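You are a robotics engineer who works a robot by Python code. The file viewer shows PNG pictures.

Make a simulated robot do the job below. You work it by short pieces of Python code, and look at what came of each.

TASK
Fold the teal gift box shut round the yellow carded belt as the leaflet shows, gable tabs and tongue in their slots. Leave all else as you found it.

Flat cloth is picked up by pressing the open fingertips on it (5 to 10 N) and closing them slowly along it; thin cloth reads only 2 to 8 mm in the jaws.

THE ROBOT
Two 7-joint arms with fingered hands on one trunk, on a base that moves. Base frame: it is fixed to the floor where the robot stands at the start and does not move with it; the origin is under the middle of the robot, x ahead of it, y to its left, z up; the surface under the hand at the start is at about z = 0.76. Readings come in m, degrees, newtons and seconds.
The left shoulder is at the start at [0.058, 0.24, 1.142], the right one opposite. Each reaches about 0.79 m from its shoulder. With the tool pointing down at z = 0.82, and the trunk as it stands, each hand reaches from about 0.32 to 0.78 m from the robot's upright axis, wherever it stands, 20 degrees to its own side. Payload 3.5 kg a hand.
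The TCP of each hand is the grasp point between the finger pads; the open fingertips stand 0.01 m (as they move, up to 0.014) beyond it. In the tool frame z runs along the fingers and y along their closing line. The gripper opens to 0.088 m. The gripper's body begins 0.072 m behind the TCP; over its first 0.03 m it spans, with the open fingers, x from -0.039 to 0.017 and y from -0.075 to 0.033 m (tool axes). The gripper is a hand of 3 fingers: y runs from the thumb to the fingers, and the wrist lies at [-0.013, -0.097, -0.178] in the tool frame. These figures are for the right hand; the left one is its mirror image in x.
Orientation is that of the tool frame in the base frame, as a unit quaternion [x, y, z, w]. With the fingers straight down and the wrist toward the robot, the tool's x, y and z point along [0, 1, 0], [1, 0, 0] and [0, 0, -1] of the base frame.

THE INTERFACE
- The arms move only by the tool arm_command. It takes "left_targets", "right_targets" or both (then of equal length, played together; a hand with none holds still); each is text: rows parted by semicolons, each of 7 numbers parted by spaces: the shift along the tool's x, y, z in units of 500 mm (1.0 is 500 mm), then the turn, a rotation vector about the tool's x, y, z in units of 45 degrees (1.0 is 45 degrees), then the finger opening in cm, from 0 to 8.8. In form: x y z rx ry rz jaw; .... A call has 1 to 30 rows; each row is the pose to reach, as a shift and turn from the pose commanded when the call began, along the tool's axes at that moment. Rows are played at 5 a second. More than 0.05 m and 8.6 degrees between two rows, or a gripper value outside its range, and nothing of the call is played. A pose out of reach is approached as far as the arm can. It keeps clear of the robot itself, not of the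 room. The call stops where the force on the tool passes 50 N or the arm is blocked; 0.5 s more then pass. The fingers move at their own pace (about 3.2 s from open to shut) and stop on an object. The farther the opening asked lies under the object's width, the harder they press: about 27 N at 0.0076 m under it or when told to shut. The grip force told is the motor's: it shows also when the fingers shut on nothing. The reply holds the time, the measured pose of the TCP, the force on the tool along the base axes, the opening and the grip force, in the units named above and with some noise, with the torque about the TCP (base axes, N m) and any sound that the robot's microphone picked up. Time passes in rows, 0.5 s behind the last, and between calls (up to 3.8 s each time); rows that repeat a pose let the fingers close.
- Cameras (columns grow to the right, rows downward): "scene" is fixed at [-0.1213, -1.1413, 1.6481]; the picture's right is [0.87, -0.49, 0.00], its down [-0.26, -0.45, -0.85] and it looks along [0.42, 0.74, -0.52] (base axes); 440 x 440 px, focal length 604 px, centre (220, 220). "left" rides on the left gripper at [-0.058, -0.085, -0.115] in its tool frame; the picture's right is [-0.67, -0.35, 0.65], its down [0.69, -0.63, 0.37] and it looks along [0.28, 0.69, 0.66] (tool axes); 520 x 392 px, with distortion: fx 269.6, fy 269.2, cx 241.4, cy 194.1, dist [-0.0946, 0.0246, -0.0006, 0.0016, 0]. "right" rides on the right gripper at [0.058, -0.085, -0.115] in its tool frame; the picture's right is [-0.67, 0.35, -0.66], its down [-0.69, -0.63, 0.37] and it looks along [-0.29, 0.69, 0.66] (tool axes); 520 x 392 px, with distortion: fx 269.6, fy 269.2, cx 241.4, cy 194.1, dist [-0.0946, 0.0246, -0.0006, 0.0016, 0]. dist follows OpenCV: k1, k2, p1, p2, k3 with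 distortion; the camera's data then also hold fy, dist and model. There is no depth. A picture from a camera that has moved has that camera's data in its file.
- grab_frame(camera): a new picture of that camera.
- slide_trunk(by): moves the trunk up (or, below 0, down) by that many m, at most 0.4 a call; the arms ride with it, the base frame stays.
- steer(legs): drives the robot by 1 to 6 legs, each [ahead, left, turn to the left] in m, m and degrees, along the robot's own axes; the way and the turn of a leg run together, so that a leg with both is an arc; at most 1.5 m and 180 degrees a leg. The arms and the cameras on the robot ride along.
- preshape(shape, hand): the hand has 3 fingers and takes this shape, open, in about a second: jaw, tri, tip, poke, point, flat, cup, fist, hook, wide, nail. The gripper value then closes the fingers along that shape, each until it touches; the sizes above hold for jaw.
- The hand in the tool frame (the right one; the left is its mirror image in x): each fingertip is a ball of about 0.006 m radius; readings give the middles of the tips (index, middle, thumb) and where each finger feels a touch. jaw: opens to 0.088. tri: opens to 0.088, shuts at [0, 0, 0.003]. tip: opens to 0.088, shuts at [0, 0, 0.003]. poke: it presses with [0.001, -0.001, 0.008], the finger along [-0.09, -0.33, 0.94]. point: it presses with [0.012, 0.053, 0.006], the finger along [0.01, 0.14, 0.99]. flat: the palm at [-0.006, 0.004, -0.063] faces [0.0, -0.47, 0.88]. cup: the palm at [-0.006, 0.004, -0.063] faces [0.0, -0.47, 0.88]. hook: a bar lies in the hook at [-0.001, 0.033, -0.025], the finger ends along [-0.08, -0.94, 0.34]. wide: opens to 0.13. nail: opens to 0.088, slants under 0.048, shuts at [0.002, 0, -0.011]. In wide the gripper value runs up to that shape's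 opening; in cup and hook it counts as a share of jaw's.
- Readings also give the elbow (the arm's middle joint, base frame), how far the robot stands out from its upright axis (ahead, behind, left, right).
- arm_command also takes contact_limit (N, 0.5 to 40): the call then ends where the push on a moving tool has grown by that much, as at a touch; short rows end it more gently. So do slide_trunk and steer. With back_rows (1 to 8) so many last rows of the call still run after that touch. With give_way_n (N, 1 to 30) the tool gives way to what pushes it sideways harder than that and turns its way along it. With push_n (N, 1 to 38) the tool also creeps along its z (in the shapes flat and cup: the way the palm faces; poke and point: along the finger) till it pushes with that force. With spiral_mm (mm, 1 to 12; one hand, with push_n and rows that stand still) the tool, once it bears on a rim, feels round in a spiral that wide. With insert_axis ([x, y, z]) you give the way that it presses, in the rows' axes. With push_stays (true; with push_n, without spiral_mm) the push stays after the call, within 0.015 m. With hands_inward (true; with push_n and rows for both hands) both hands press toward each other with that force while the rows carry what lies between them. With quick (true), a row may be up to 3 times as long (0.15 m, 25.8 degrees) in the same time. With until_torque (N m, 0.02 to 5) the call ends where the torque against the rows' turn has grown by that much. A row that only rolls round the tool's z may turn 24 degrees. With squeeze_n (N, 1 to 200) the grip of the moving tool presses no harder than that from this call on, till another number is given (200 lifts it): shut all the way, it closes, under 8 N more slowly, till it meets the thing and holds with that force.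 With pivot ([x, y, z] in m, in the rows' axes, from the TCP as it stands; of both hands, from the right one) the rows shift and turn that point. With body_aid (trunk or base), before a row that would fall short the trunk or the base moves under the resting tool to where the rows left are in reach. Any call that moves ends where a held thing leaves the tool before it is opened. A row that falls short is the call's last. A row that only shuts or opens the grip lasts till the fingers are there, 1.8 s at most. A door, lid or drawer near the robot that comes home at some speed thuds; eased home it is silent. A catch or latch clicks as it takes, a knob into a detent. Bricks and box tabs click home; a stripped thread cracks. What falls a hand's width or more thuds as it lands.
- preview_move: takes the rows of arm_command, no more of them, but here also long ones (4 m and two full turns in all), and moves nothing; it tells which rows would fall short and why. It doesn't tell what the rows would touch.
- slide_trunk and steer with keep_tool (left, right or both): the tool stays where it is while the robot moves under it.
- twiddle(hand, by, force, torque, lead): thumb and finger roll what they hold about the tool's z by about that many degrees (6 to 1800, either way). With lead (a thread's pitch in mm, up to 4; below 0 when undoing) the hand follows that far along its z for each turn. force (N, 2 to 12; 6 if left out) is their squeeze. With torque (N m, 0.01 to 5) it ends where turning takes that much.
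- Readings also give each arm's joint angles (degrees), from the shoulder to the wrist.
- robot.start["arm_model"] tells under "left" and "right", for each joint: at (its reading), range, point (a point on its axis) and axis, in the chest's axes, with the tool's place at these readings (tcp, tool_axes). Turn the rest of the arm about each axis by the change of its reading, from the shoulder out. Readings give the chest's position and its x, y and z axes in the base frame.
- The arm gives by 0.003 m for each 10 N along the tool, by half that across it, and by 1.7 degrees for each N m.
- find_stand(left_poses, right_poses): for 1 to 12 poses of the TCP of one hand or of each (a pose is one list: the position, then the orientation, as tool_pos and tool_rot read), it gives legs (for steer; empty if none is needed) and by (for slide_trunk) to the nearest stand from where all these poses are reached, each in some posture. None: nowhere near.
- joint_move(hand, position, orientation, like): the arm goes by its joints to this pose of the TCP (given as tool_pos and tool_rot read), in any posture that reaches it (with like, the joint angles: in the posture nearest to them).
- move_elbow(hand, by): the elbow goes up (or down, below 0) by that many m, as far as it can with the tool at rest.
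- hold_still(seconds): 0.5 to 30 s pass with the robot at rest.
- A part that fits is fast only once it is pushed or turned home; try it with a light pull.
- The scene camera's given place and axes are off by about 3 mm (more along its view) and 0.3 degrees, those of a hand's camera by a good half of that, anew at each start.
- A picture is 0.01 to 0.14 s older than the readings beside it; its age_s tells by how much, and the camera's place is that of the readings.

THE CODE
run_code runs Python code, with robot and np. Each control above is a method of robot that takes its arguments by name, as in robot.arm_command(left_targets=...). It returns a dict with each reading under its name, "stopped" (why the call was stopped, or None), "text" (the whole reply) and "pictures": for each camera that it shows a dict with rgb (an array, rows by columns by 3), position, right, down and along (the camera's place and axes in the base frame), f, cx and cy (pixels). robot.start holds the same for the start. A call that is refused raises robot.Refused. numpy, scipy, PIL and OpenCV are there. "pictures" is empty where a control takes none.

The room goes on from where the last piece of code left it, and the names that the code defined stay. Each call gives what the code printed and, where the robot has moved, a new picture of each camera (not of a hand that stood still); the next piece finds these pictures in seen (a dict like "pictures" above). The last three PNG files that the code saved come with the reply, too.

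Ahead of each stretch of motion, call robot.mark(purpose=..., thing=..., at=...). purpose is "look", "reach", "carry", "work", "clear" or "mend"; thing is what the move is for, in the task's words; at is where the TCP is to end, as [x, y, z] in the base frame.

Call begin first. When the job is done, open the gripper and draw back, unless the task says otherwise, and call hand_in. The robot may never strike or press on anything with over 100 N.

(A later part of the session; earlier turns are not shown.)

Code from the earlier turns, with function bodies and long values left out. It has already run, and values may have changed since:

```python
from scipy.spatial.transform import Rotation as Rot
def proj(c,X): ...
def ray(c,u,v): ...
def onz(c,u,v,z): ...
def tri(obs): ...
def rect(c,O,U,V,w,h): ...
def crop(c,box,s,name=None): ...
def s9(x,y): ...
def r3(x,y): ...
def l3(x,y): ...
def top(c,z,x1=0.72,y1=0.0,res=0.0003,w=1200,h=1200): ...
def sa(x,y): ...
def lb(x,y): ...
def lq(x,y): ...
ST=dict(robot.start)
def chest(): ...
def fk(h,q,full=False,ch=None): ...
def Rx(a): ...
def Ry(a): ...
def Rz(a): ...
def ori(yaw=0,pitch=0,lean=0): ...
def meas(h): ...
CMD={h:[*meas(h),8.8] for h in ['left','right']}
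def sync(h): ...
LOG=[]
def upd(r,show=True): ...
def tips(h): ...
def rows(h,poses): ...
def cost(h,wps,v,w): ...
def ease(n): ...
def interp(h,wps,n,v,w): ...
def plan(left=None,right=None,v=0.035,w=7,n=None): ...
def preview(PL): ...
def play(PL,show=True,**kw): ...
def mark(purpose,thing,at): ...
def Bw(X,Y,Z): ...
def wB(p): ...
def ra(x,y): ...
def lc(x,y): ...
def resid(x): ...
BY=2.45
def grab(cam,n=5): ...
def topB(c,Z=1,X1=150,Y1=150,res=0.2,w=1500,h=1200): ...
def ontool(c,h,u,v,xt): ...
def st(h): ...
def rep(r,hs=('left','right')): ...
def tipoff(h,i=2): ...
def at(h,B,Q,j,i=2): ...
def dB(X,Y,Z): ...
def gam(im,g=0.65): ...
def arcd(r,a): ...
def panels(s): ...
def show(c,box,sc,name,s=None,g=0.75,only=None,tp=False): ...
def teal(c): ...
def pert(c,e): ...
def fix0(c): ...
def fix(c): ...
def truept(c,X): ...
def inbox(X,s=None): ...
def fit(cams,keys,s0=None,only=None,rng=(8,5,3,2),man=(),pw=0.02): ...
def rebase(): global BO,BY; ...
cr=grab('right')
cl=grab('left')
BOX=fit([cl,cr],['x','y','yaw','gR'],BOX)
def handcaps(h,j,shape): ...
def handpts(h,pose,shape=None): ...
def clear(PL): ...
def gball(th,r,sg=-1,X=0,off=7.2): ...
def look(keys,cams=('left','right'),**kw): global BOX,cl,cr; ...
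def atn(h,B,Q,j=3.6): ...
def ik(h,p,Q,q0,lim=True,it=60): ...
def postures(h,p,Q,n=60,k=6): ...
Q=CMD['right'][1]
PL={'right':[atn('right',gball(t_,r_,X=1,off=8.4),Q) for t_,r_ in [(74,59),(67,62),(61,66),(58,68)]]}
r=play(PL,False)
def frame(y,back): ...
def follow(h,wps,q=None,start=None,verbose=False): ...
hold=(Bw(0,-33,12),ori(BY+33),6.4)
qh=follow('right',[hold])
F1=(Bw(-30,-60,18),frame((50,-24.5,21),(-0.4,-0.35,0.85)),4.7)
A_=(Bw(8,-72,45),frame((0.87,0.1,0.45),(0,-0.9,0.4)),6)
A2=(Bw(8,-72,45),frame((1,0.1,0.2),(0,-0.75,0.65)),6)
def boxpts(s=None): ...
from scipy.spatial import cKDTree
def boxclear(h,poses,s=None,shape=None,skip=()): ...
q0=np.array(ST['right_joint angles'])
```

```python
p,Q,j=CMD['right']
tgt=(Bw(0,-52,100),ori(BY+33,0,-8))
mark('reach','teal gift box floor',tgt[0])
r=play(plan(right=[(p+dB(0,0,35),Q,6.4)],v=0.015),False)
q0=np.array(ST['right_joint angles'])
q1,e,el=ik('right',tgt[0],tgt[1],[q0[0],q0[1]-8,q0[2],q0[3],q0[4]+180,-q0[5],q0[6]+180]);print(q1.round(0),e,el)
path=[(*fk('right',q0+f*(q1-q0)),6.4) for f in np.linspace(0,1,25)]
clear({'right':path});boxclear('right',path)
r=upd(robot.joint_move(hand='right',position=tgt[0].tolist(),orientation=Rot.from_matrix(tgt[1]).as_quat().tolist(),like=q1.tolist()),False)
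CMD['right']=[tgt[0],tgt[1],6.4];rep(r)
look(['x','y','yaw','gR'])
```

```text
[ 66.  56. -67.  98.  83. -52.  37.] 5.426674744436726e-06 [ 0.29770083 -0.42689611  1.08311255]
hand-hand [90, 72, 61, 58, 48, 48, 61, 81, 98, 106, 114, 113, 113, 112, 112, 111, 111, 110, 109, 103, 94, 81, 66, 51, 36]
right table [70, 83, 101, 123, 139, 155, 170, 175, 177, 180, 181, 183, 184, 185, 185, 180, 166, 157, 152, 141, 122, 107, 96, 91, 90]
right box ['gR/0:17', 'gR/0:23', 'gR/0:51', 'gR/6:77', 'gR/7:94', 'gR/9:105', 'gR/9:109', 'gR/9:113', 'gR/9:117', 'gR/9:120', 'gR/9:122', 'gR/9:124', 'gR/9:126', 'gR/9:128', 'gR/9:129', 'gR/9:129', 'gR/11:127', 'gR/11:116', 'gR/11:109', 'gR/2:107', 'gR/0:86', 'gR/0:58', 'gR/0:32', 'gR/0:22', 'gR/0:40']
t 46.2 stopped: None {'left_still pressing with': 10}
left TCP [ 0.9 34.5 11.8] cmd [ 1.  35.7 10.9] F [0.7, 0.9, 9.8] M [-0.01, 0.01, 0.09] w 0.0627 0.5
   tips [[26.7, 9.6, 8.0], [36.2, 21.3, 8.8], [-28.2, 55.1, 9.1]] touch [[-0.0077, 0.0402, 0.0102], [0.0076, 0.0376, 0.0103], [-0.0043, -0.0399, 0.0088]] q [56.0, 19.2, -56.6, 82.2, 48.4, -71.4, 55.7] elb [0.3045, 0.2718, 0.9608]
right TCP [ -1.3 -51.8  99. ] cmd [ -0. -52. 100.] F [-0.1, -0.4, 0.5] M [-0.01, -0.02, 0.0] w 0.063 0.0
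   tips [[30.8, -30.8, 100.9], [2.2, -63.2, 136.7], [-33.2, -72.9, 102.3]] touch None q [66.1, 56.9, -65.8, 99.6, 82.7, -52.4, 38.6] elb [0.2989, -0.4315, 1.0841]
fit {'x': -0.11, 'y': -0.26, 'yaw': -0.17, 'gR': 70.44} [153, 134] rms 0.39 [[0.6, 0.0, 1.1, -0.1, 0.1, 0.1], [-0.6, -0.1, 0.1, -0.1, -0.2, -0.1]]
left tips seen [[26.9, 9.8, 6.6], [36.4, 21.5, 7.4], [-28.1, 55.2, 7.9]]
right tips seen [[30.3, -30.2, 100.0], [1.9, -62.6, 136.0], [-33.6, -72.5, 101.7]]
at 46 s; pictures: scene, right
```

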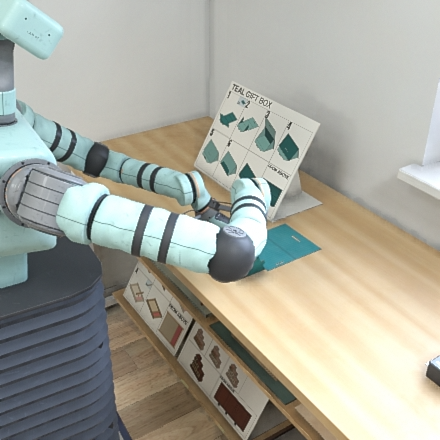

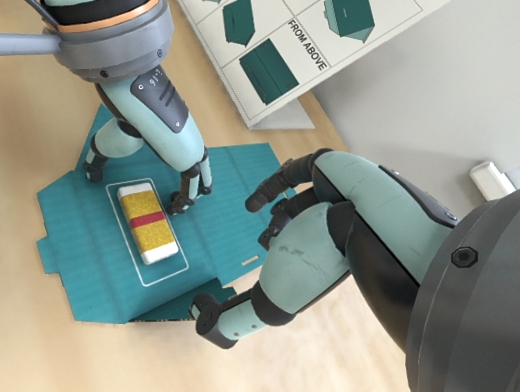

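```python
rebase();sync('left')
hold=(Bw(-1,-18,13),ori(BY+53,-1),8.0)
PL=plan(left=[(Bw(2,48,28),ori(BY-34),6.4),(Bw(5,112,32),ori(BY-30,4),6.4)],
        right=[(Bw(-1,-30,80),ori(BY+42,0,-4),8.0),(Bw(-1,-19,45),ori(BY+51),8.0),hold],v=0.013,w=5)
clear(PL);boxclear('right',PL['right']);pv=preview(PL)
if 'every row' in pv['text']:
    mark('reach','teal gift box floor',hold[0])
    r=play(PL,False);rep(r)
    upd(robot.preshape(shape='nail',hand='left'),False);CMD['left'][2]=8.8
    look(['x','y','yaw','gR'])
```

```text
hand-hand [27, 18, 13, 11, 11, 16, 26, 37, 47, 52]
left table [5, 13, 18, 19, 20, 20, 20, 20, 20, 20]
right table [87, 81, 72, 63, 52, 40, 28, 16, 7, 2]
right box ['gR/0:41', 'gR/0:39', 'gR/0:36', 'gR/0:32', 'gR/0:27', 'gR/0:21', 'gR/0:16', 'gR/0:12', 'floor/3:6', 'floor/3:2']
every row is in reach
left fingertips at the last pose, as now bent (base frame): [[0.561, 0.02, 0.785], [0.569, 0.033, 0.786], [0.499, 0.056, 0.781]]
right fingertips at the last pose, as now bent (base frame): [[0.555, -0.059, 0.774], [0.538, -0.096, 0.812], [0.513, -0.122, 0.777]]
t 48.7 stopped: None {}
left TCP [  3.4 113.7  27.8] cmd [  5. 112.  32.] F [-1.5, 0.4, 0.9] M [0.01, -0.03, -0.01] w 0.0652 0.1
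   tips [[34.0, 90.2, 26.1], [40.5, 102.4, 26.5], [-29.3, 132.5, 22.7]] touch None q [48.6, 31.3, -51.8, 96.9, 46.5, -73.7, 60.5] elb [0.2794, 0.3402, 0.9515]
right TCP [ -1.1 -16.7  12.8] cmd [ -1. -18.  13.] F [0.1, 0.0, 0.3] M [-0.02, -0.02, 0.01] w 0.0775 0.0
   tips [[26.7, 19.8, 9.7], [2.4, -22.7, 51.7], [-29.2, -54.1, 11.5]] touch None q [62.8, 45.2, -70.0, 87.2, 82.9, -46.7, 9.4] elb [0.3114, -0.3816, 1.0346]
fit {'x': 0.4, 'y': 1.54, 'yaw': -0.03, 'gR': 69.31} [145, 150] rms 0.42 [[1.1, -0.1, 1.2, -0.3, -0.0, 0.1], [-1.0, -0.4, 0.7, -0.1, -0.2, 0.0]]
left tips seen [[45.2, 87.6, 27.2], [3.4, 122.2, 61.4], [-39.7, 137.5, 21.9]]
right tips seen [[25.5, 18.7, 7.9], [1.4, -23.7, 50.3], [-30.5, -55.2, 10.3]]
at 50 s; pictures: scene, right, left
```

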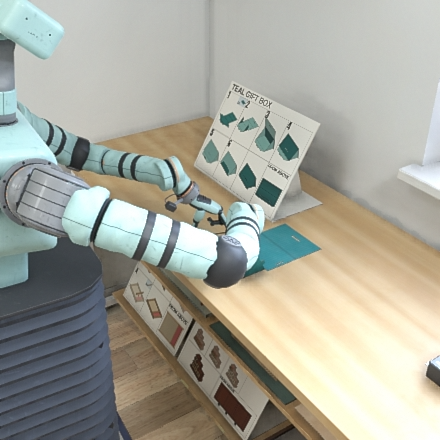

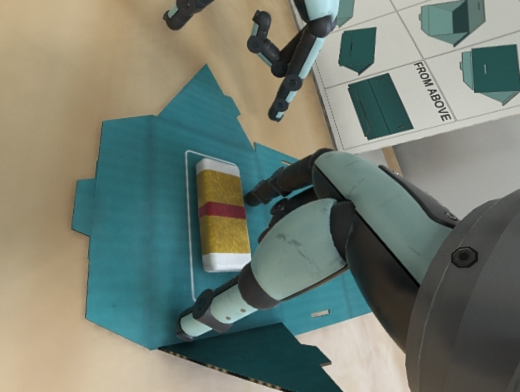

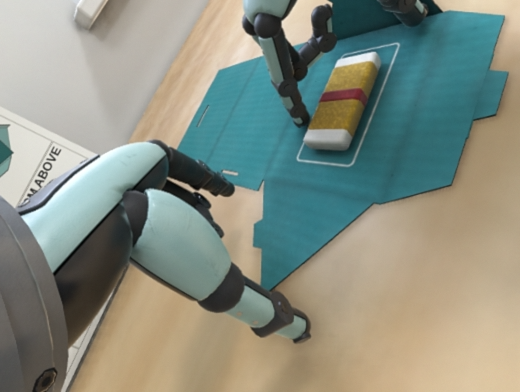

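```python
p,Q,j=CMD['right']
mark('work','teal gift box floor, held down',p+dB(0,0,-3))
r=play({'right':[(p+dB(1,0.5,-1.5),Q@Rx(-1.2),j)]*5},False,push_n=14,push_stays=True);rep(r,['right'])
Q=ori(BY-30,8)
w=atn('left',(-13.5,138,10),Q)
mark('reach','left gable',w[0])
PL=plan(left=[w],n=9);clear(PL)
r=play(PL,False,squeeze_n=200);rep(r)
look(['x','y','yaw','gR'])
show(cl,(150,150,350,350),5,'a.png');show(cr,(140,20,300,140),7,'b.png')
```

```text
t 51.4 stopped: None {'left_mean force': [0.25, -0.05, -0.2], 'right_mean force': [-0.95, -1.98, 13.69], 'right_still pressing with': 14}
right TCP [ -1.  -16.4   7.3] cmd [ -1.  -16.4   7.3] F [-1.2, -2.7, 15.0] M [0.04, 0.01, -0.08] w 0.0761 0.1
   tips [[26.6, 19.2, 5.2], [1.9, -23.1, 46.2], [-29.8, -54.9, 4.1]] touch [[0.0022, 0.0489, 0.0073], None, [-0.0003, -0.049, 0.0058]] q [61.6, 44.6, -69.4, 86.0, 82.6, -44.3, 7.0] elb [0.3074, -0.3821, 1.0277]
hand-hand [57, 58, 59, 60, 62, 63, 65, 66, 67]
left table [33, 30, 26, 22, 17, 13, 9, 6, 4]
t 54.5 stopped: None {'right_still pressing with': 14}
left TCP [ 11.1 127.9  -1.6] cmd [ 10.3 126.2   3.1] F [0.0, -0.5, 0.2] M [-0.02, 0.01, 0.02] w 0.0368 0.0
   tips [[29.8, 115.9, 12.8], [8.0, 137.8, 36.9], [-12.0, 140.6, 7.0]] touch [None, None, [-0.0011, -0.0248, -0.0046]] q [44.7, 31.9, -52.4, 93.8, 37.7, -62.7, 57.0] elb [0.2625, 0.3475, 0.9416]
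right TCP [  1.6 -15.6   8.4] cmd [ -1.  -16.4   7.3] F [0.8, -0.5, 14.3] M [0.07, -0.02, -0.07] w 0.0759 0.3
   tips [[26.7, 19.2, 4.8], [4.6, -22.5, 47.2], [-26.0, -52.2, 6.3]] touch [[0.0023, 0.0472, 0.0074], None, [0.0005, -0.0486, 0.0071]] q [61.6, 44.7, -69.3, 86.1, 82.6, -44.2, 7.0] elb [0.3074, -0.3821, 1.0277]
fit {'x': 0.89, 'y': 1.75, 'yaw': 0.03, 'gR': 69.17} [127, 143] rms 0.4 [[0.4, -0.6, 1.1, -0.3, -0.0, -0.1], [-0.5, -1.1, -0.4, 0.0, -0.1, 0.1]]
left tips seen [[29.6, 114.0, 11.8], [7.8, 135.7, 36.1], [-12.3, 138.5, 6.2]]
right tips seen [[24.7, 18.5, 4.9], [2.7, -23.3, 47.3], [-28.0, -52.9, 6.5]]
at 54 s; pictures: scene, right, left, a.png, b.png
```

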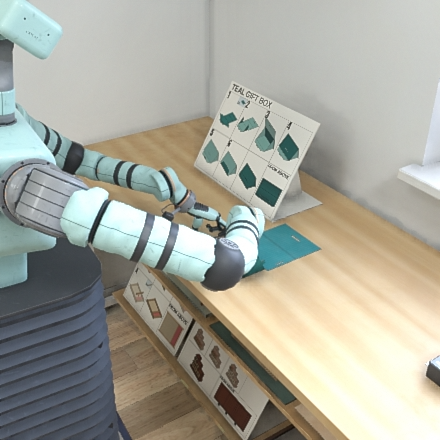

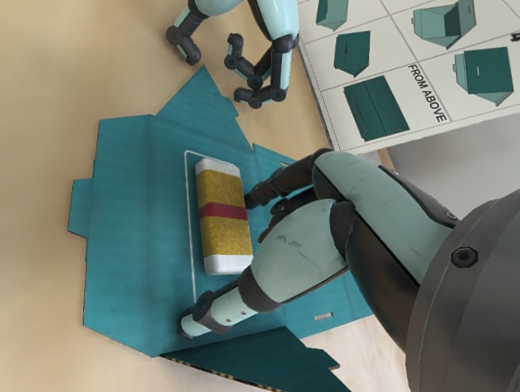

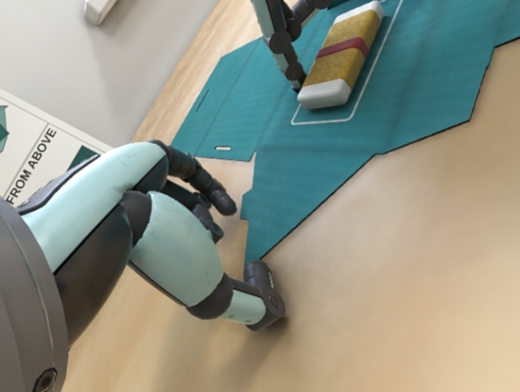

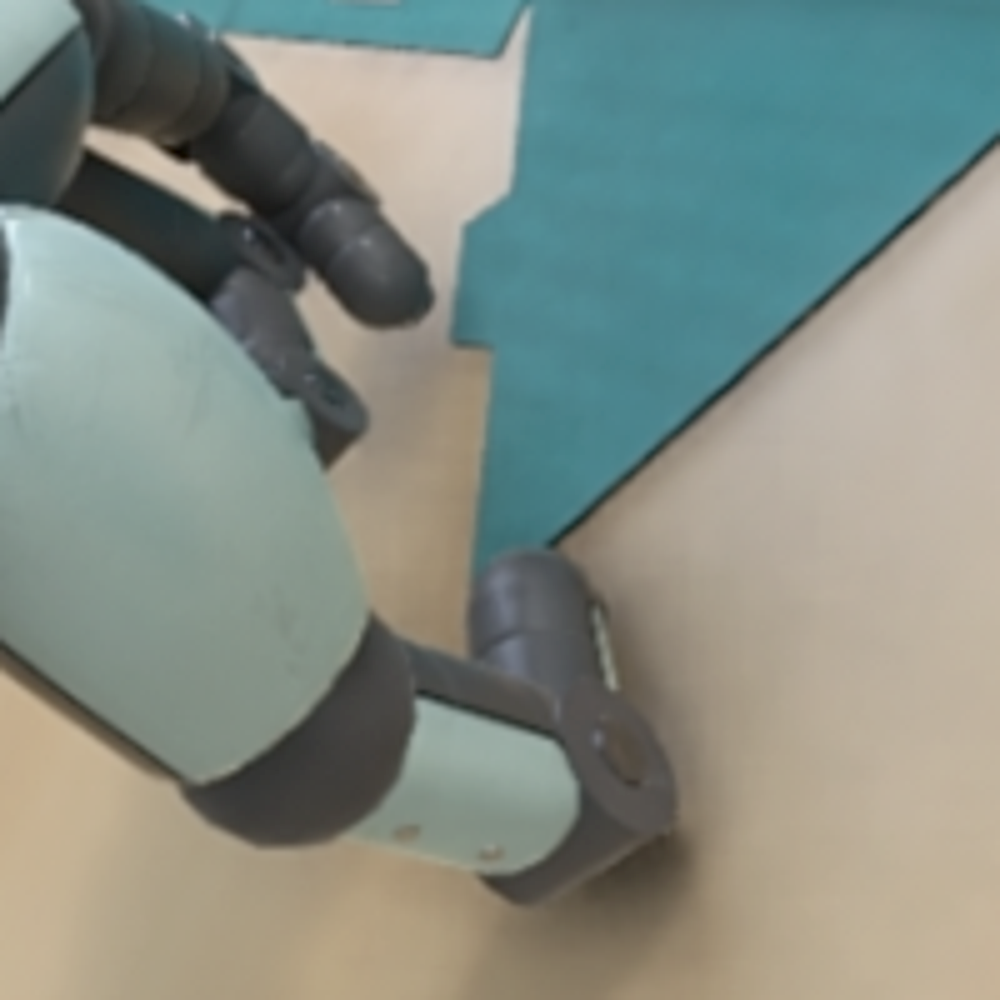

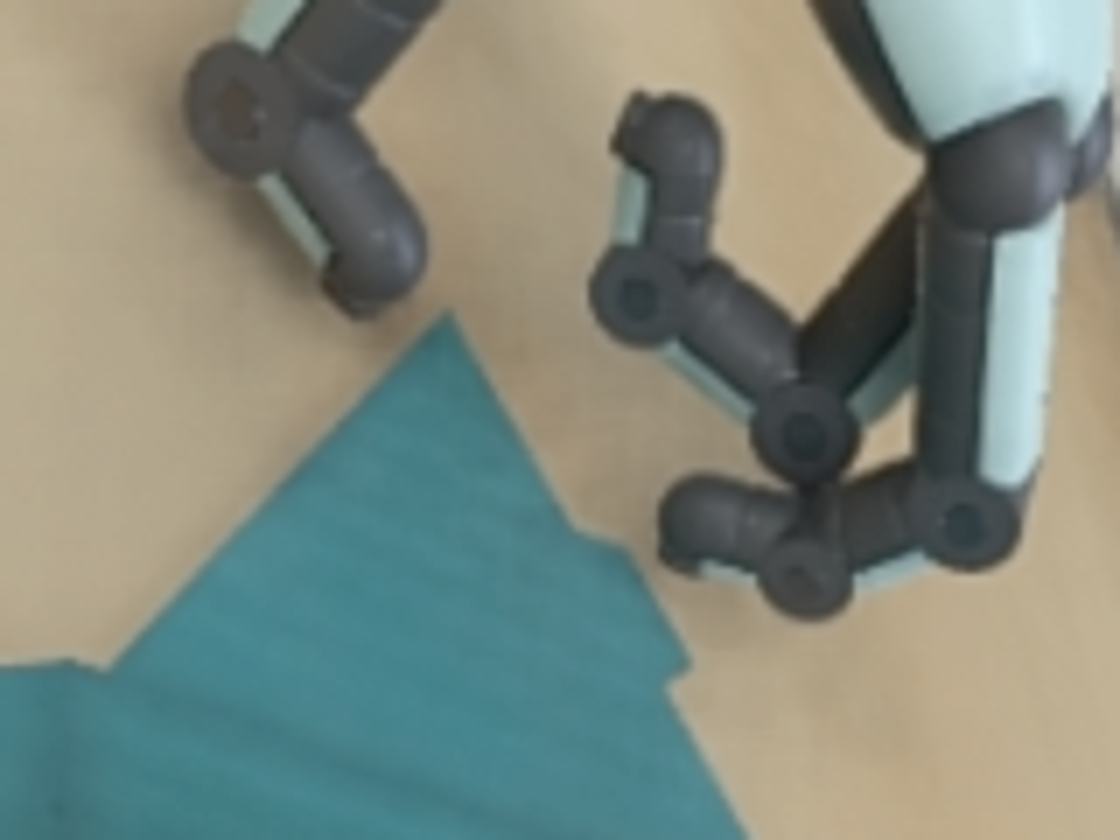

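```python
import re,ast
def truecmd(h,n=4):
    p,Q=meas(h);Qc=CMD[h][1];E=[]
    for i in range(n):
        s=np.ones(3)*((i+.5)/n-.5)*0.001;t_=Qc.T@s/0.5
        tx=robot.preview_move(**{h+'_targets':f'{t_[0]:.6f} {t_[1]:.6f} {t_[2]:.6f} 0 0 0 {CMD[h][2]}'})['text']
        T_=np.array(ast.literal_eval(re.search(r'\(base frame\): (\[\[.*\]\])',tx).group(1)))
        E.append((T_-np.array(ST[h+'_fingertips'])@Qc.T).mean(0)-s)
    e=np.mean(E,0);print(h,'true cmd',wB(e).round(1),'mine',wB(CMD[h][0]).round(1),'meas',wB(p).round(1));return e
truecmd('left');truecmd('right')
p,Q,j=CMD['left'];d=dB(0.866,-0.5,0);e_=dB(-0.5,-0.866,0)
mark('work','left gable',p+d*7)
r=play({'left':[(p+d*s+e_*min(2,s*0.5),Q,j) for s in [0.3,1.2,2.6,4,5.2,6.2,7,7,7]]},False,push_n=3,push_stays=True);rep(r)
truecmd('left')
look(['x','y','yaw','gR'])
show(cl,(200,200,320,340),7,'a.png');show(cr,(160,30,240,100),12,'b.png')
```

```text
left true cmd [ 10.3 127.2  -2.3] mine [ 10.3 126.2   3.1] meas [ 11.1 127.9  -1.6]
right true cmd [ -0.3 -16.9   2.8] mine [ -1.  -16.4   7.3] meas [  1.6 -15.6   8.4]
t 56.4 stopped: None {'left_mean force': [-1.37, 1.62, 3.87], 'left_still pressing with': 3, 'right_mean force': [0.91, 0.23, 14.26], 'right_still pressing with': 14}
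left TCP [ 15.3 122.5  -2.1] cmd [ 15.3 122.5  -2.1] F [-1.3, 3.0, 3.3] M [0.04, 0.07, 0.0] w 0.0367 0.0
   tips [[34.0, 110.5, 12.2], [12.3, 132.4, 36.5], [-7.9, 135.0, 5.8]] touch [None, None, [0.0007, -0.0243, -0.005]] q [45.6, 31.0, -52.5, 92.1, 38.0, -62.5, 56.6] elb [0.2658, 0.3446, 0.9429]
right TCP [  1.2 -15.3   8.8] cmd [ -1.  -16.4   7.3] F [1.2, 0.2, 14.7] M [0.1, -0.05, 0.03] w 0.0775 0.0
   tips [[25.8, 17.7, 5.2], [4.1, -22.2, 47.6], [-26.1, -51.3, 4.6]] touch [[0.0016, 0.0455, 0.0089], None, [0.0006, -0.0488, 0.0069]] q [61.6, 44.6, -69.3, 86.0, 82.9, -44.1, 6.6] elb [0.3074, -0.3821, 1.0277]
left true cmd [ 15.7 122.   -2.5] mine [ 15.3 122.5  -2.1] meas [ 15.3 122.5  -2.1]
fit {'x': 0.35, 'y': 1.82, 'yaw': 0.05, 'gR': 69.19} [126, 143] rms 0.43 [[0.3, -1.1, 1.1, -0.3, 0.0, 0.0], [-0.8, -1.3, -0.1, 0.1, -0.2, 0.1]]
left tips seen [[34.5, 108.1, 11.6], [12.8, 129.8, 35.9], [-7.4, 132.5, 5.4]]
right tips seen [[24.0, 17.3, 4.9], [2.5, -22.5, 47.4], [-27.8, -51.6, 4.4]]
at 56 s; pictures: scene, left, a.png, b.png
```

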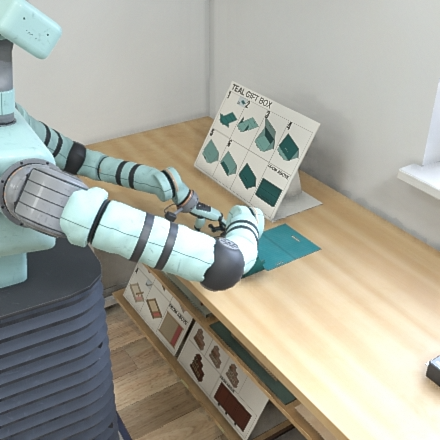

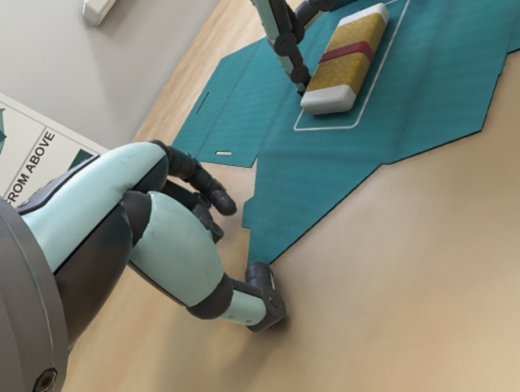

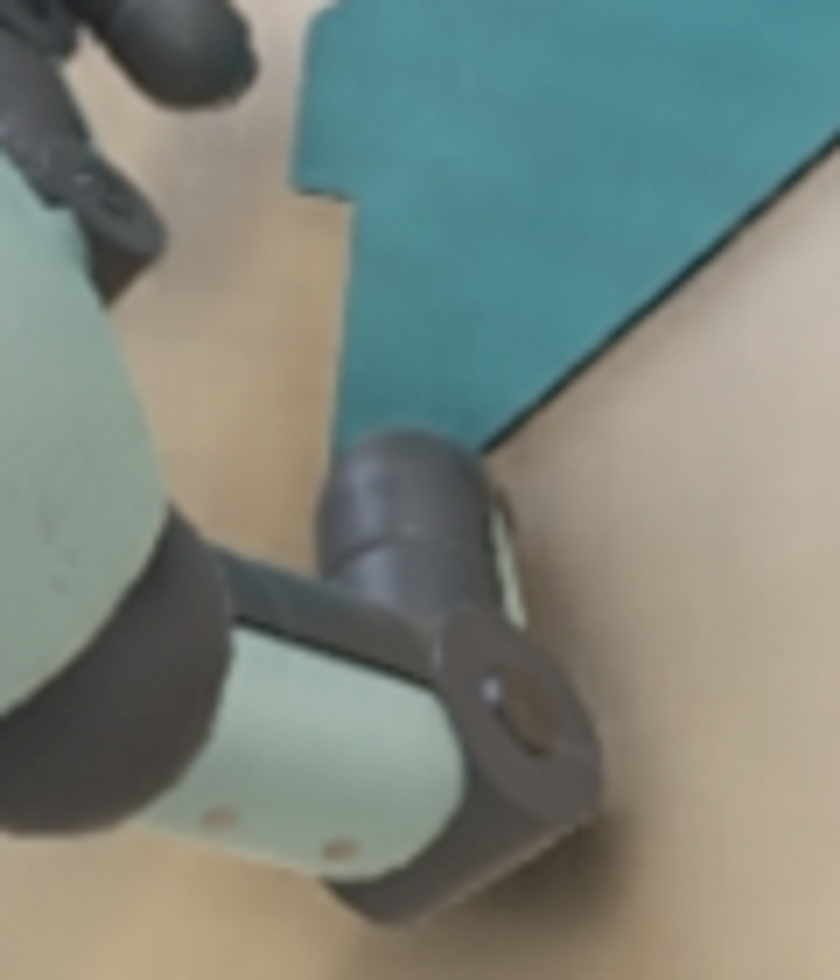

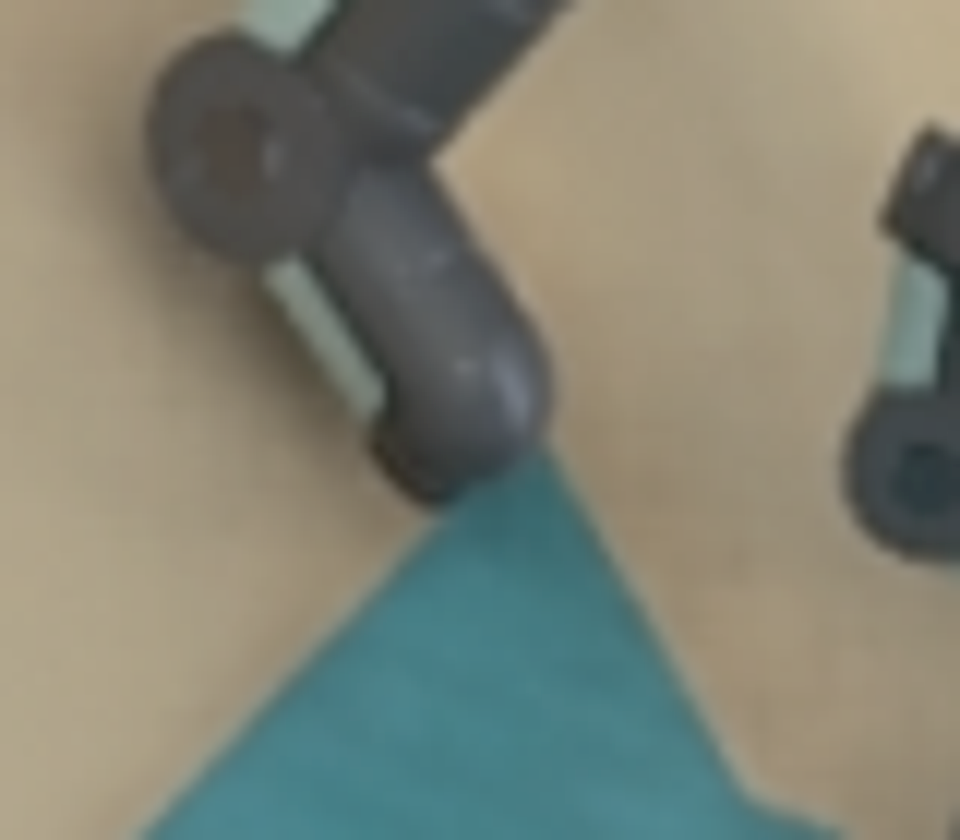

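```python
def sync(h):
    CMD[h][0]=truecmd(h,2)
p,Q,j=CMD['left']
def arcl(r,a): return dB(0,-r*(1-np.cos(np.radians(a))),r*np.sin(np.radians(a)))
PL={'left':[(p+arcl(66,a)+d*0.5,Q,j) for a in [0,1,3,6,10,15,20,25,30,35,39,41]]}
mark('work','left gable',PL['left'][-1][0])
try:
    r=play(PL,False,push_n=2.5,insert_axis=(Q.T@d*1000).round(4).tolist());rep(r)
    BOX['gL']=40
    look(['x','y','yaw','gR'])
    show(cl,(150,0,520,350),3,'a.png',BOX);show(cr,(100,0,320,180),5,'b.png',BOX)
except robot.Refused as ex: print(ex)
```

```text
left true cmd [ 14.1 106.9  40.9] mine [ 15.7 106.   41.2] meas [ 14.  106.5  41.4]
t 59.3 stopped: None {'right_still pressing with': 14}
left TCP [ 14.  106.5  41.4] cmd [ 14.1 106.9  40.9] F [-0.4, 0.0, -0.3] M [-0.03, 0.01, 0.0] w 0.036 0.0
   tips [[32.7, 94.6, 55.8], [11.0, 116.6, 79.9], [-7.8, 118.6, 50.1]] touch None q [48.5, 30.4, -50.4, 96.9, 42.7, -71.3, 59.8] elb [0.2794, 0.339, 0.9532]
right TCP [  1.9 -15.1  10. ] cmd [ -1.  -16.4   7.3] F [1.7, 1.4, 14.6] M [0.16, -0.07, 0.11] w 0.0734 0.3
   tips [[26.4, 17.9, 6.6], [4.7, -22.1, 48.8], [-25.3, -49.6, 8.4]] touch [[0.0032, 0.045, 0.0087], None, [-0.002, -0.0479, 0.0078]] q [61.6, 44.7, -69.3, 86.1, 82.9, -44.1, 6.5] elb [0.3074, -0.3821, 1.0277]
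fit {'x': 0.69, 'y': 1.5, 'yaw': -0.23, 'gR': 69.51} [110, 111] rms 0.42 [[0.5, -0.6, 0.9, -0.2, 0.0, 0.3], [-0.8, -0.6, 0.4, 0.1, -0.3, 0.0]]
left tips seen [[32.0, 93.0, 55.0], [10.2, 114.7, 79.3], [-8.6, 116.7, 49.5]]
right tips seen [[24.5, 17.6, 5.5], [3.3, -22.5, 47.9], [-26.8, -50.2, 7.6]]
at 65 s; pictures: scene, right, left, a.png, b.png
```

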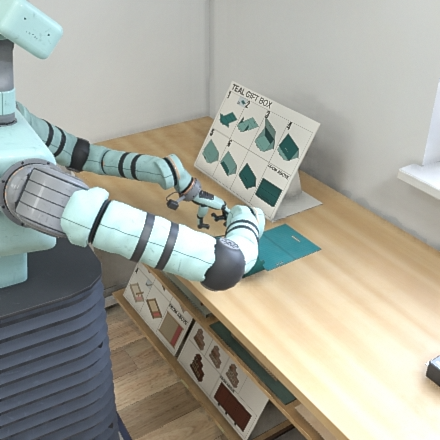

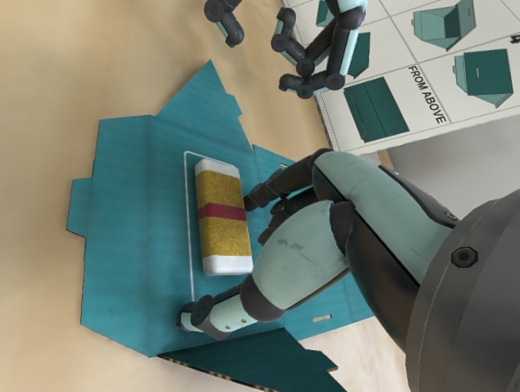

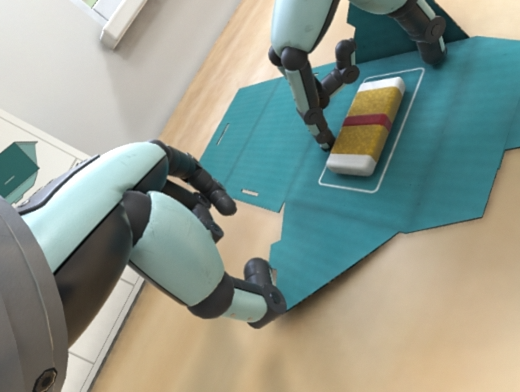

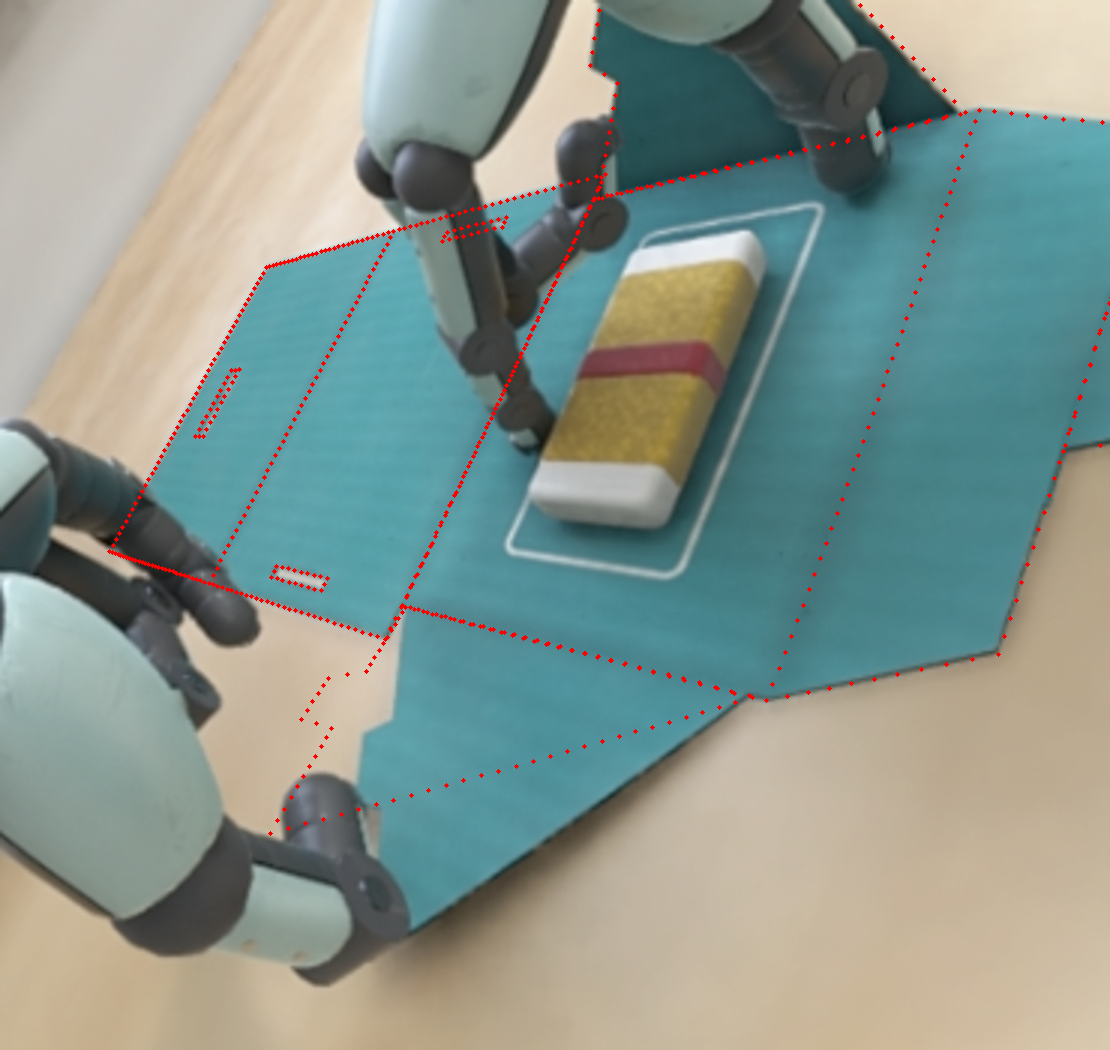

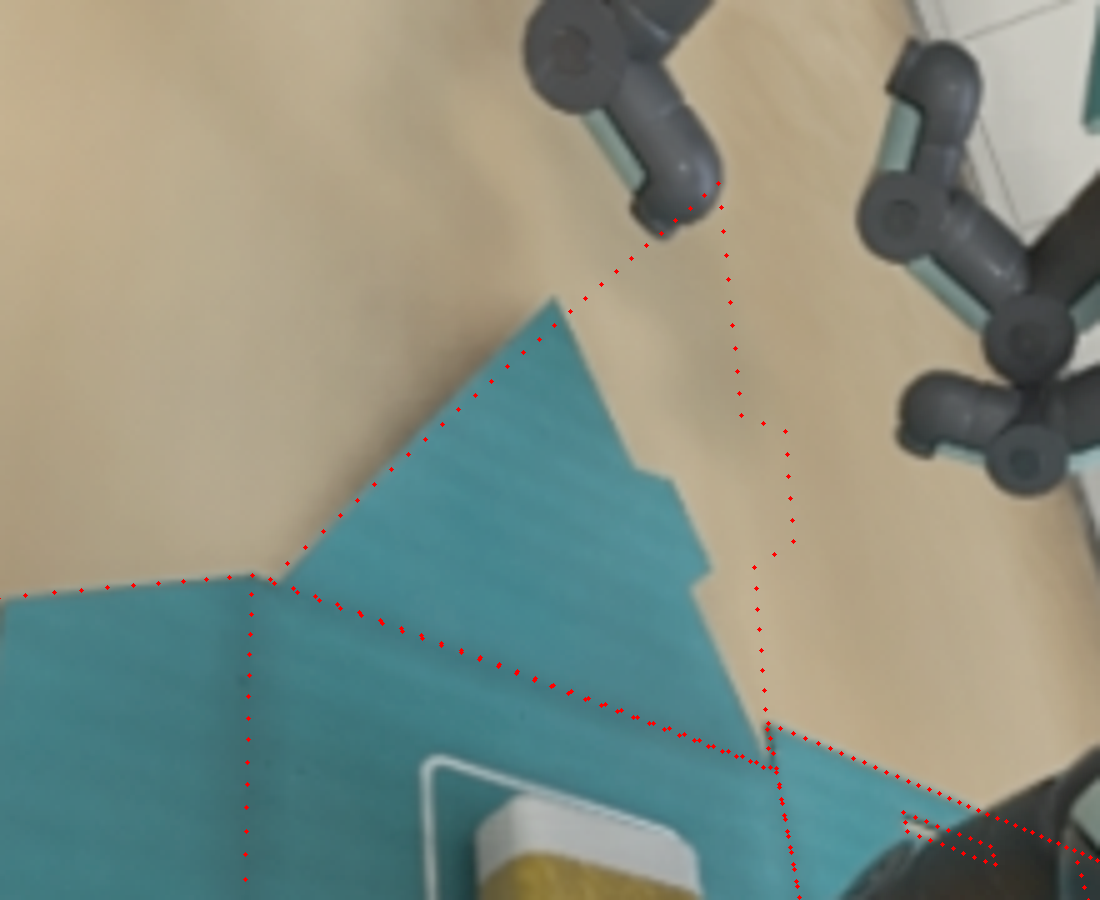

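```python
print(LOG[-1]['text'])
BOX['gL']=6
BOX=fit([cl,cr],['x','y','yaw','gR','gL'],BOX)
show(cr,(100,0,320,180),5,'b.png',BOX)
```

```text
clock: 59.3
left_tool_pos: [0.5404, 0.0348, 0.8014]
left_tool_rot: [0.848, 0.526, 0.034, 0.056]
left_wrist_force: [-0.4, 0.0, -0.3]
left_moment: [-0.03, 0.01, 0.0]
left_gripper_width: 0.036
left_gripper_force: 0.0
left_shape: nail
left_fingertips: [[-0.0009, 0.0238, -0.0114], [0.0071, -0.0026, -0.0392], [-0.0006, -0.0236, -0.0119]]
left_joint angles: [48.5, 30.4, -50.4, 96.9, 42.7, -71.3, 59.8]
left_elbow: [0.2794, 0.339, 0.9532]
right_tool_pos: [0.5364, -0.0874, 0.77]
right_tool_rot: [0.284, 0.959, 0.007, 0.0]
right_wrist_force: [1.7, 1.4, 14.6]
right_still pressing with: 14
right_moment: [0.16, -0.07, 0.11]
right_gripper_width: 0.0734
right_gripper_force: 0.3
right_shape: nail
right_fingertips: [[0.0001, 0.0411, 0.004], [-0.0063, -0.0033, -0.0389], [0.0011, -0.0439, 0.001]]
right_touch: [[0.0032, 0.045, 0.0087], -, [-0.002, -0.0479, 0.0078]]
right_joint angles: [61.6, 44.7, -69.3, 86.1, 82.9, -44.1, 6.5]
right_elbow: [0.3074, -0.3821, 1.0277]
left joints allow a turn about the tool's z of: [130.0, -90.0]
trunk travel left (down, up): [-0.223, 0.231]
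robot x, y, heading: [0.0017, 0.0011, -0.2]
stands out: [0.588, 0.23, 0.409, 0.45]
chest position: [0.016, -0.001, 1.1447]
chest axes: [[0.9895, 0.0, -0.1446], [0.0, 1.0, -0.0001], [0.1446, 0.0001, 0.9895]]
fit {'x': 0.76, 'y': 1.48, 'yaw': -0.27, 'gR': 69.5, 'gL': 7.45} [126, 148] rms 0.41 [[0.7, -0.5, 1.1, -0.2, -0.0, 0.2], [-0.8, -0.7, 0.3, 0.0, -0.2, 0.0]]
at 65 s; pictures: b.png
```

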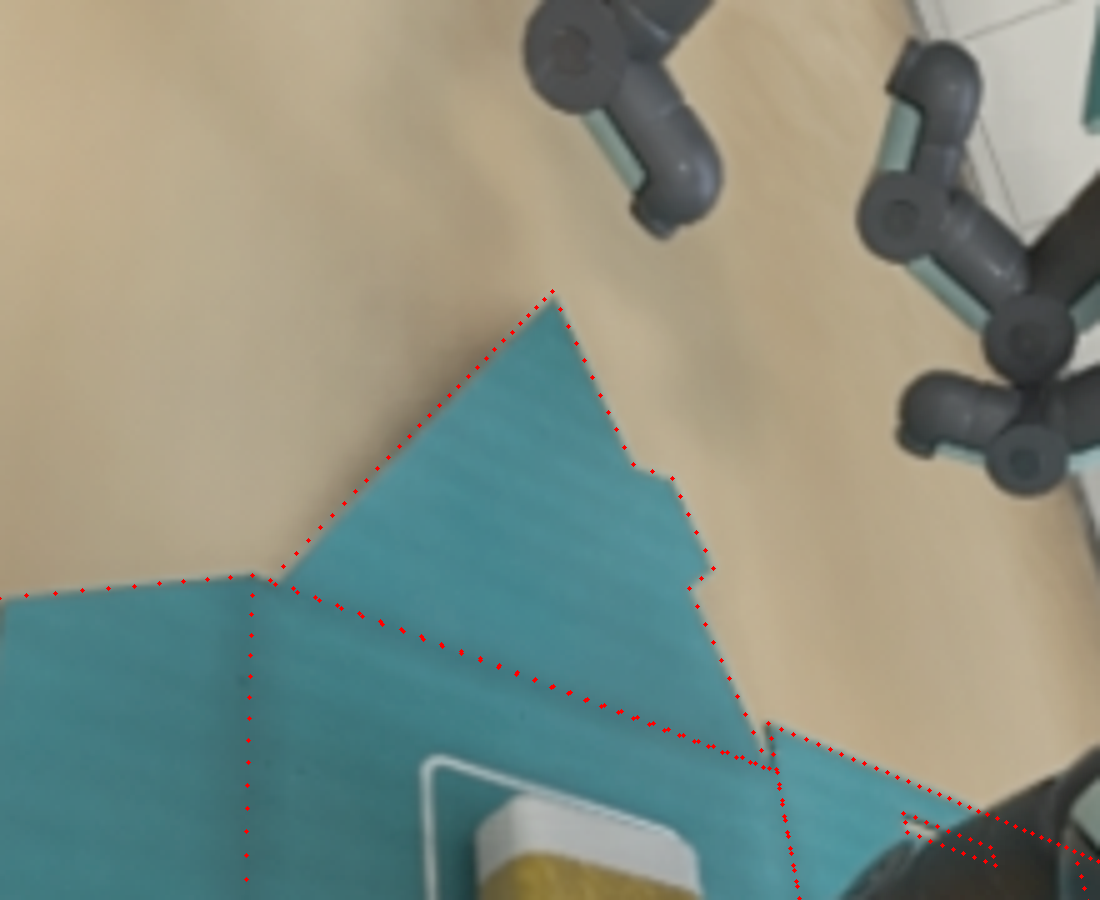

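```python
Q=ori(BY-30,8)
w=atn('left',(0.5,150,7.0),Q)
mark('reach','left gable',w[0])
r=play(plan(left=[atn('left',(-1,148,26),Q),w],v=0.012),False);rep(r,['left'])
look(['x','y','yaw','gR','gL'])
show(cl,(170,170,330,340),5,'a.png',BOX);show(cr,(160,20,250,100),11,'b.png')
```

```text
t 68.3 stopped: None {'right_still pressing with': 14}
left TCP [ 24.7 138.4   0.8] cmd [2.430e+01 1.382e+02 1.000e-01] F [0.1, 0.4, 0.1] M [0.03, -0.01, 0.01] w 0.036 0.0
   tips [[43.2, 126.8, 15.6], [20.9, 148.7, 39.2], [2.6, 150.3, 9.1]] touch None q [44.5, 32.6, -50.9, 92.1, 37.8, -60.1, 54.5] elb [0.2621, 0.3547, 0.9435]
fit {'x': 0.52, 'y': 1.81, 'yaw': -0.28, 'gR': 69.24, 'gL': 7.5} [130, 141] rms 0.35 [[0.1, -0.9, 0.6, -0.3, -0.1, 0.1], [-1.0, -0.7, 0.4, 0.1, -0.2, 0.1]]
left tips seen [[42.6, 124.9, 15.5], [20.1, 146.6, 39.2], [1.8, 148.2, 9.1]]
right tips seen [[24.4, 16.7, 5.8], [3.1, -22.5, 47.8], [-27.7, -49.6, 6.7]]
at 68 s; pictures: scene, left, a.png, b.png
```

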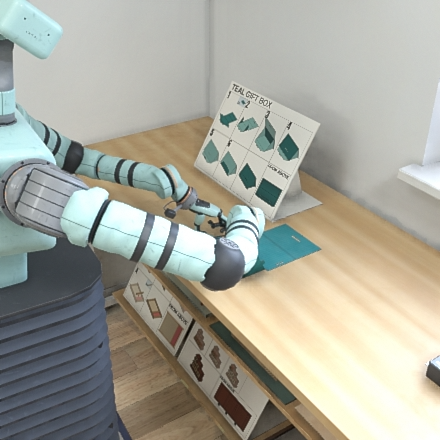

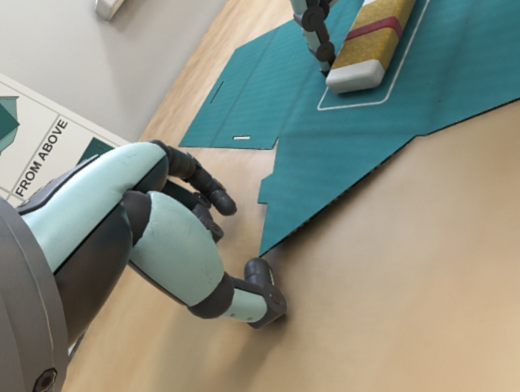

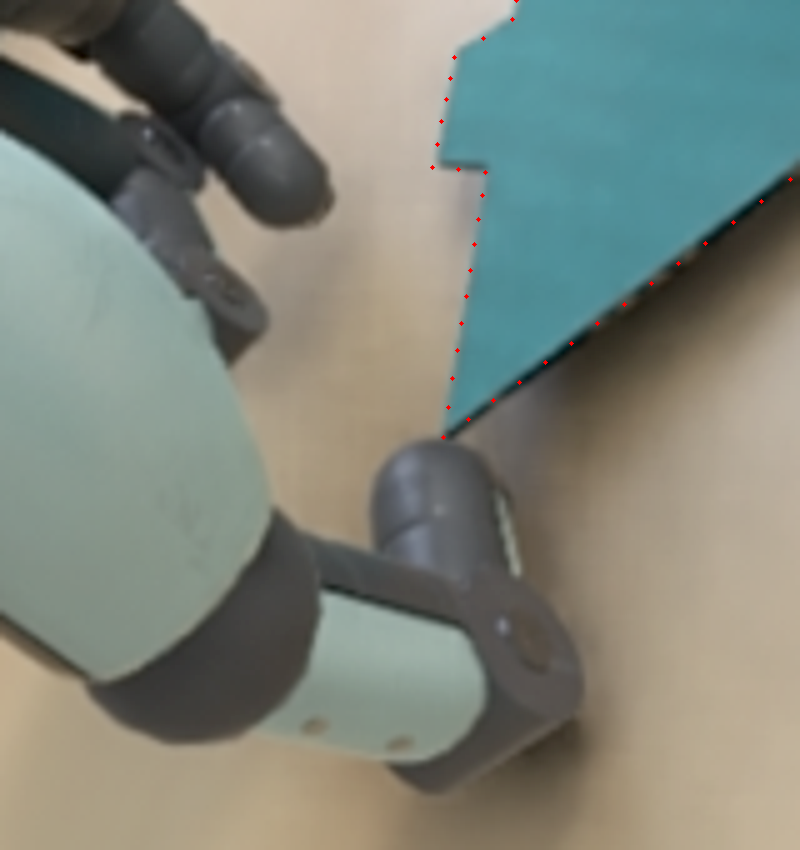

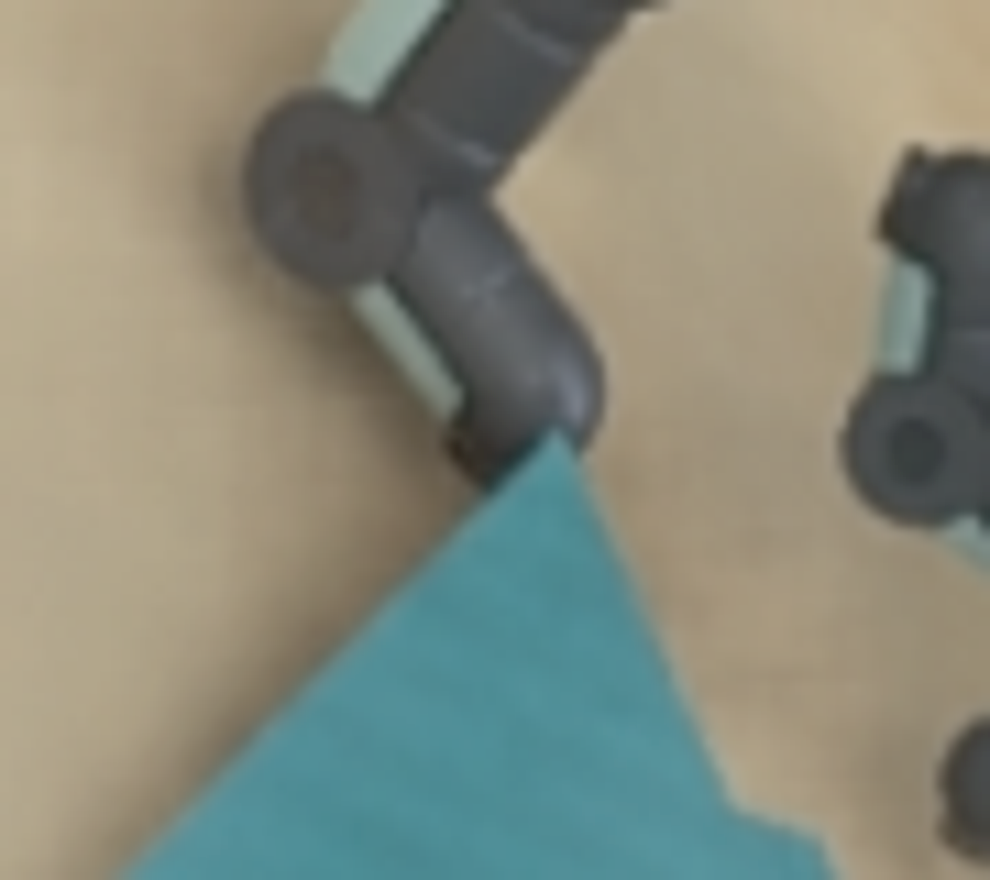

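```python
off=np.array([-1.3,1.8,-2.1])
seq=[((0,147.5,6.5),30,8,0),((0,146,6),30,8,0),((0,144.5,6),30,8,0),((0,143,6.3),30,8,0),((0,141.8,8),30,8,0),(gball(13,75.5,1,off=5.5),30,8,0),(gball(18,73,1,off=6.5),30,9,0),(gball(25,69,1),30,10,0),(gball(34,64,1),30,11,0),(gball(46,60,1),30,13,1),(gball(59,58,1),29,15,2),(gball(72,58,1),28,16,4),(gball(85,58,1),27,16,6),(gball(97,57,1,off=8),26,15,8),(gball(107,56,1,off=8.4),25,14,9),(gball(113,55,1,off=8.4),25,14,10),(gball(115,55,1,off=8.4),25,14,10)]
PL={'left':[atn('left',np.array(b)+off,ori(BY-y,p_,l_)) for b,y,p_,l_ in seq]}
clear(PL);pv=preview(PL)
if 'every row' in pv['text']:
    mark('work','left gable',PL['left'][-1][0])
    r=play(PL,False);rep(r)
    BOX['gL']=115;look(['x','y','yaw'])
    show(cl,(150,0,520,392),3,'a.png',BOX);show(cr,(40,0,360,260),4,'b.png',BOX)
```

```text
hand-hand [81, 80, 78, 77, 76, 75, 72, 68, 62, 55, 50, 45, 38, 31, 24, 20, 19]
left table [0, -1, -1, -1, 0, 4, 9, 15, 23, 31, 39, 46, 50, 50, 49, 46, 46]
every row is in reach
left fingertips at the last pose, as now bent (base frame): [[0.575, -0.035, 0.825], [0.548, -0.013, 0.843], [0.53, -0.02, 0.814]]
t 72.1 stopped: None {'right_still pressing with': 14}
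left TCP [24.3 41.8 48.7] cmd [23.7 41.1 47.7] F [-1.0, 1.0, -0.4] M [0.03, -0.04, -0.01] w 0.0369 0.0
   tips [[43.5, 35.1, 65.5], [18.8, 59.1, 84.3], [-0.1, 54.4, 53.9]] touch None q [46.6, 19.6, -47.0, 90.2, 30.5, -64.5, 66.6] elb [0.2699, 0.288, 0.9296]
right TCP [  2.  -14.7  10.2] cmd [ -1.  -16.4   7.3] F [2.2, 1.2, 13.9] M [0.12, -0.06, 0.06] w 0.0717 0.0
   tips [[26.5, 17.4, 7.1], [4.8, -21.6, 49.0], [-26.2, -49.1, 8.1]] touch [[0.0036, 0.0443, 0.0094], None, [-0.0019, -0.0468, 0.0078]] q [61.6, 44.5, -69.3, 85.8, 82.9, -44.1, 6.5] elb [0.3086, -0.3815, 1.0304]
fit {'x': 0.84, 'y': 1.05, 'yaw': -0.21} [69, 110] rms 0.44 [[0.9, 0.3, 0.6, -0.2, 0.1, 0.2], [-0.4, -0.2, 0.5, 0.1, -0.1, 0.1]]
left tips seen [[42.3, 34.0, 64.1], [17.6, 57.8, 83.0], [-1.4, 53.2, 52.7]]
right tips seen [[25.3, 17.2, 6.5], [3.8, -22.0, 48.3], [-27.1, -49.6, 7.4]]
at 77 s; pictures: scene, left, a.png, b.png
```

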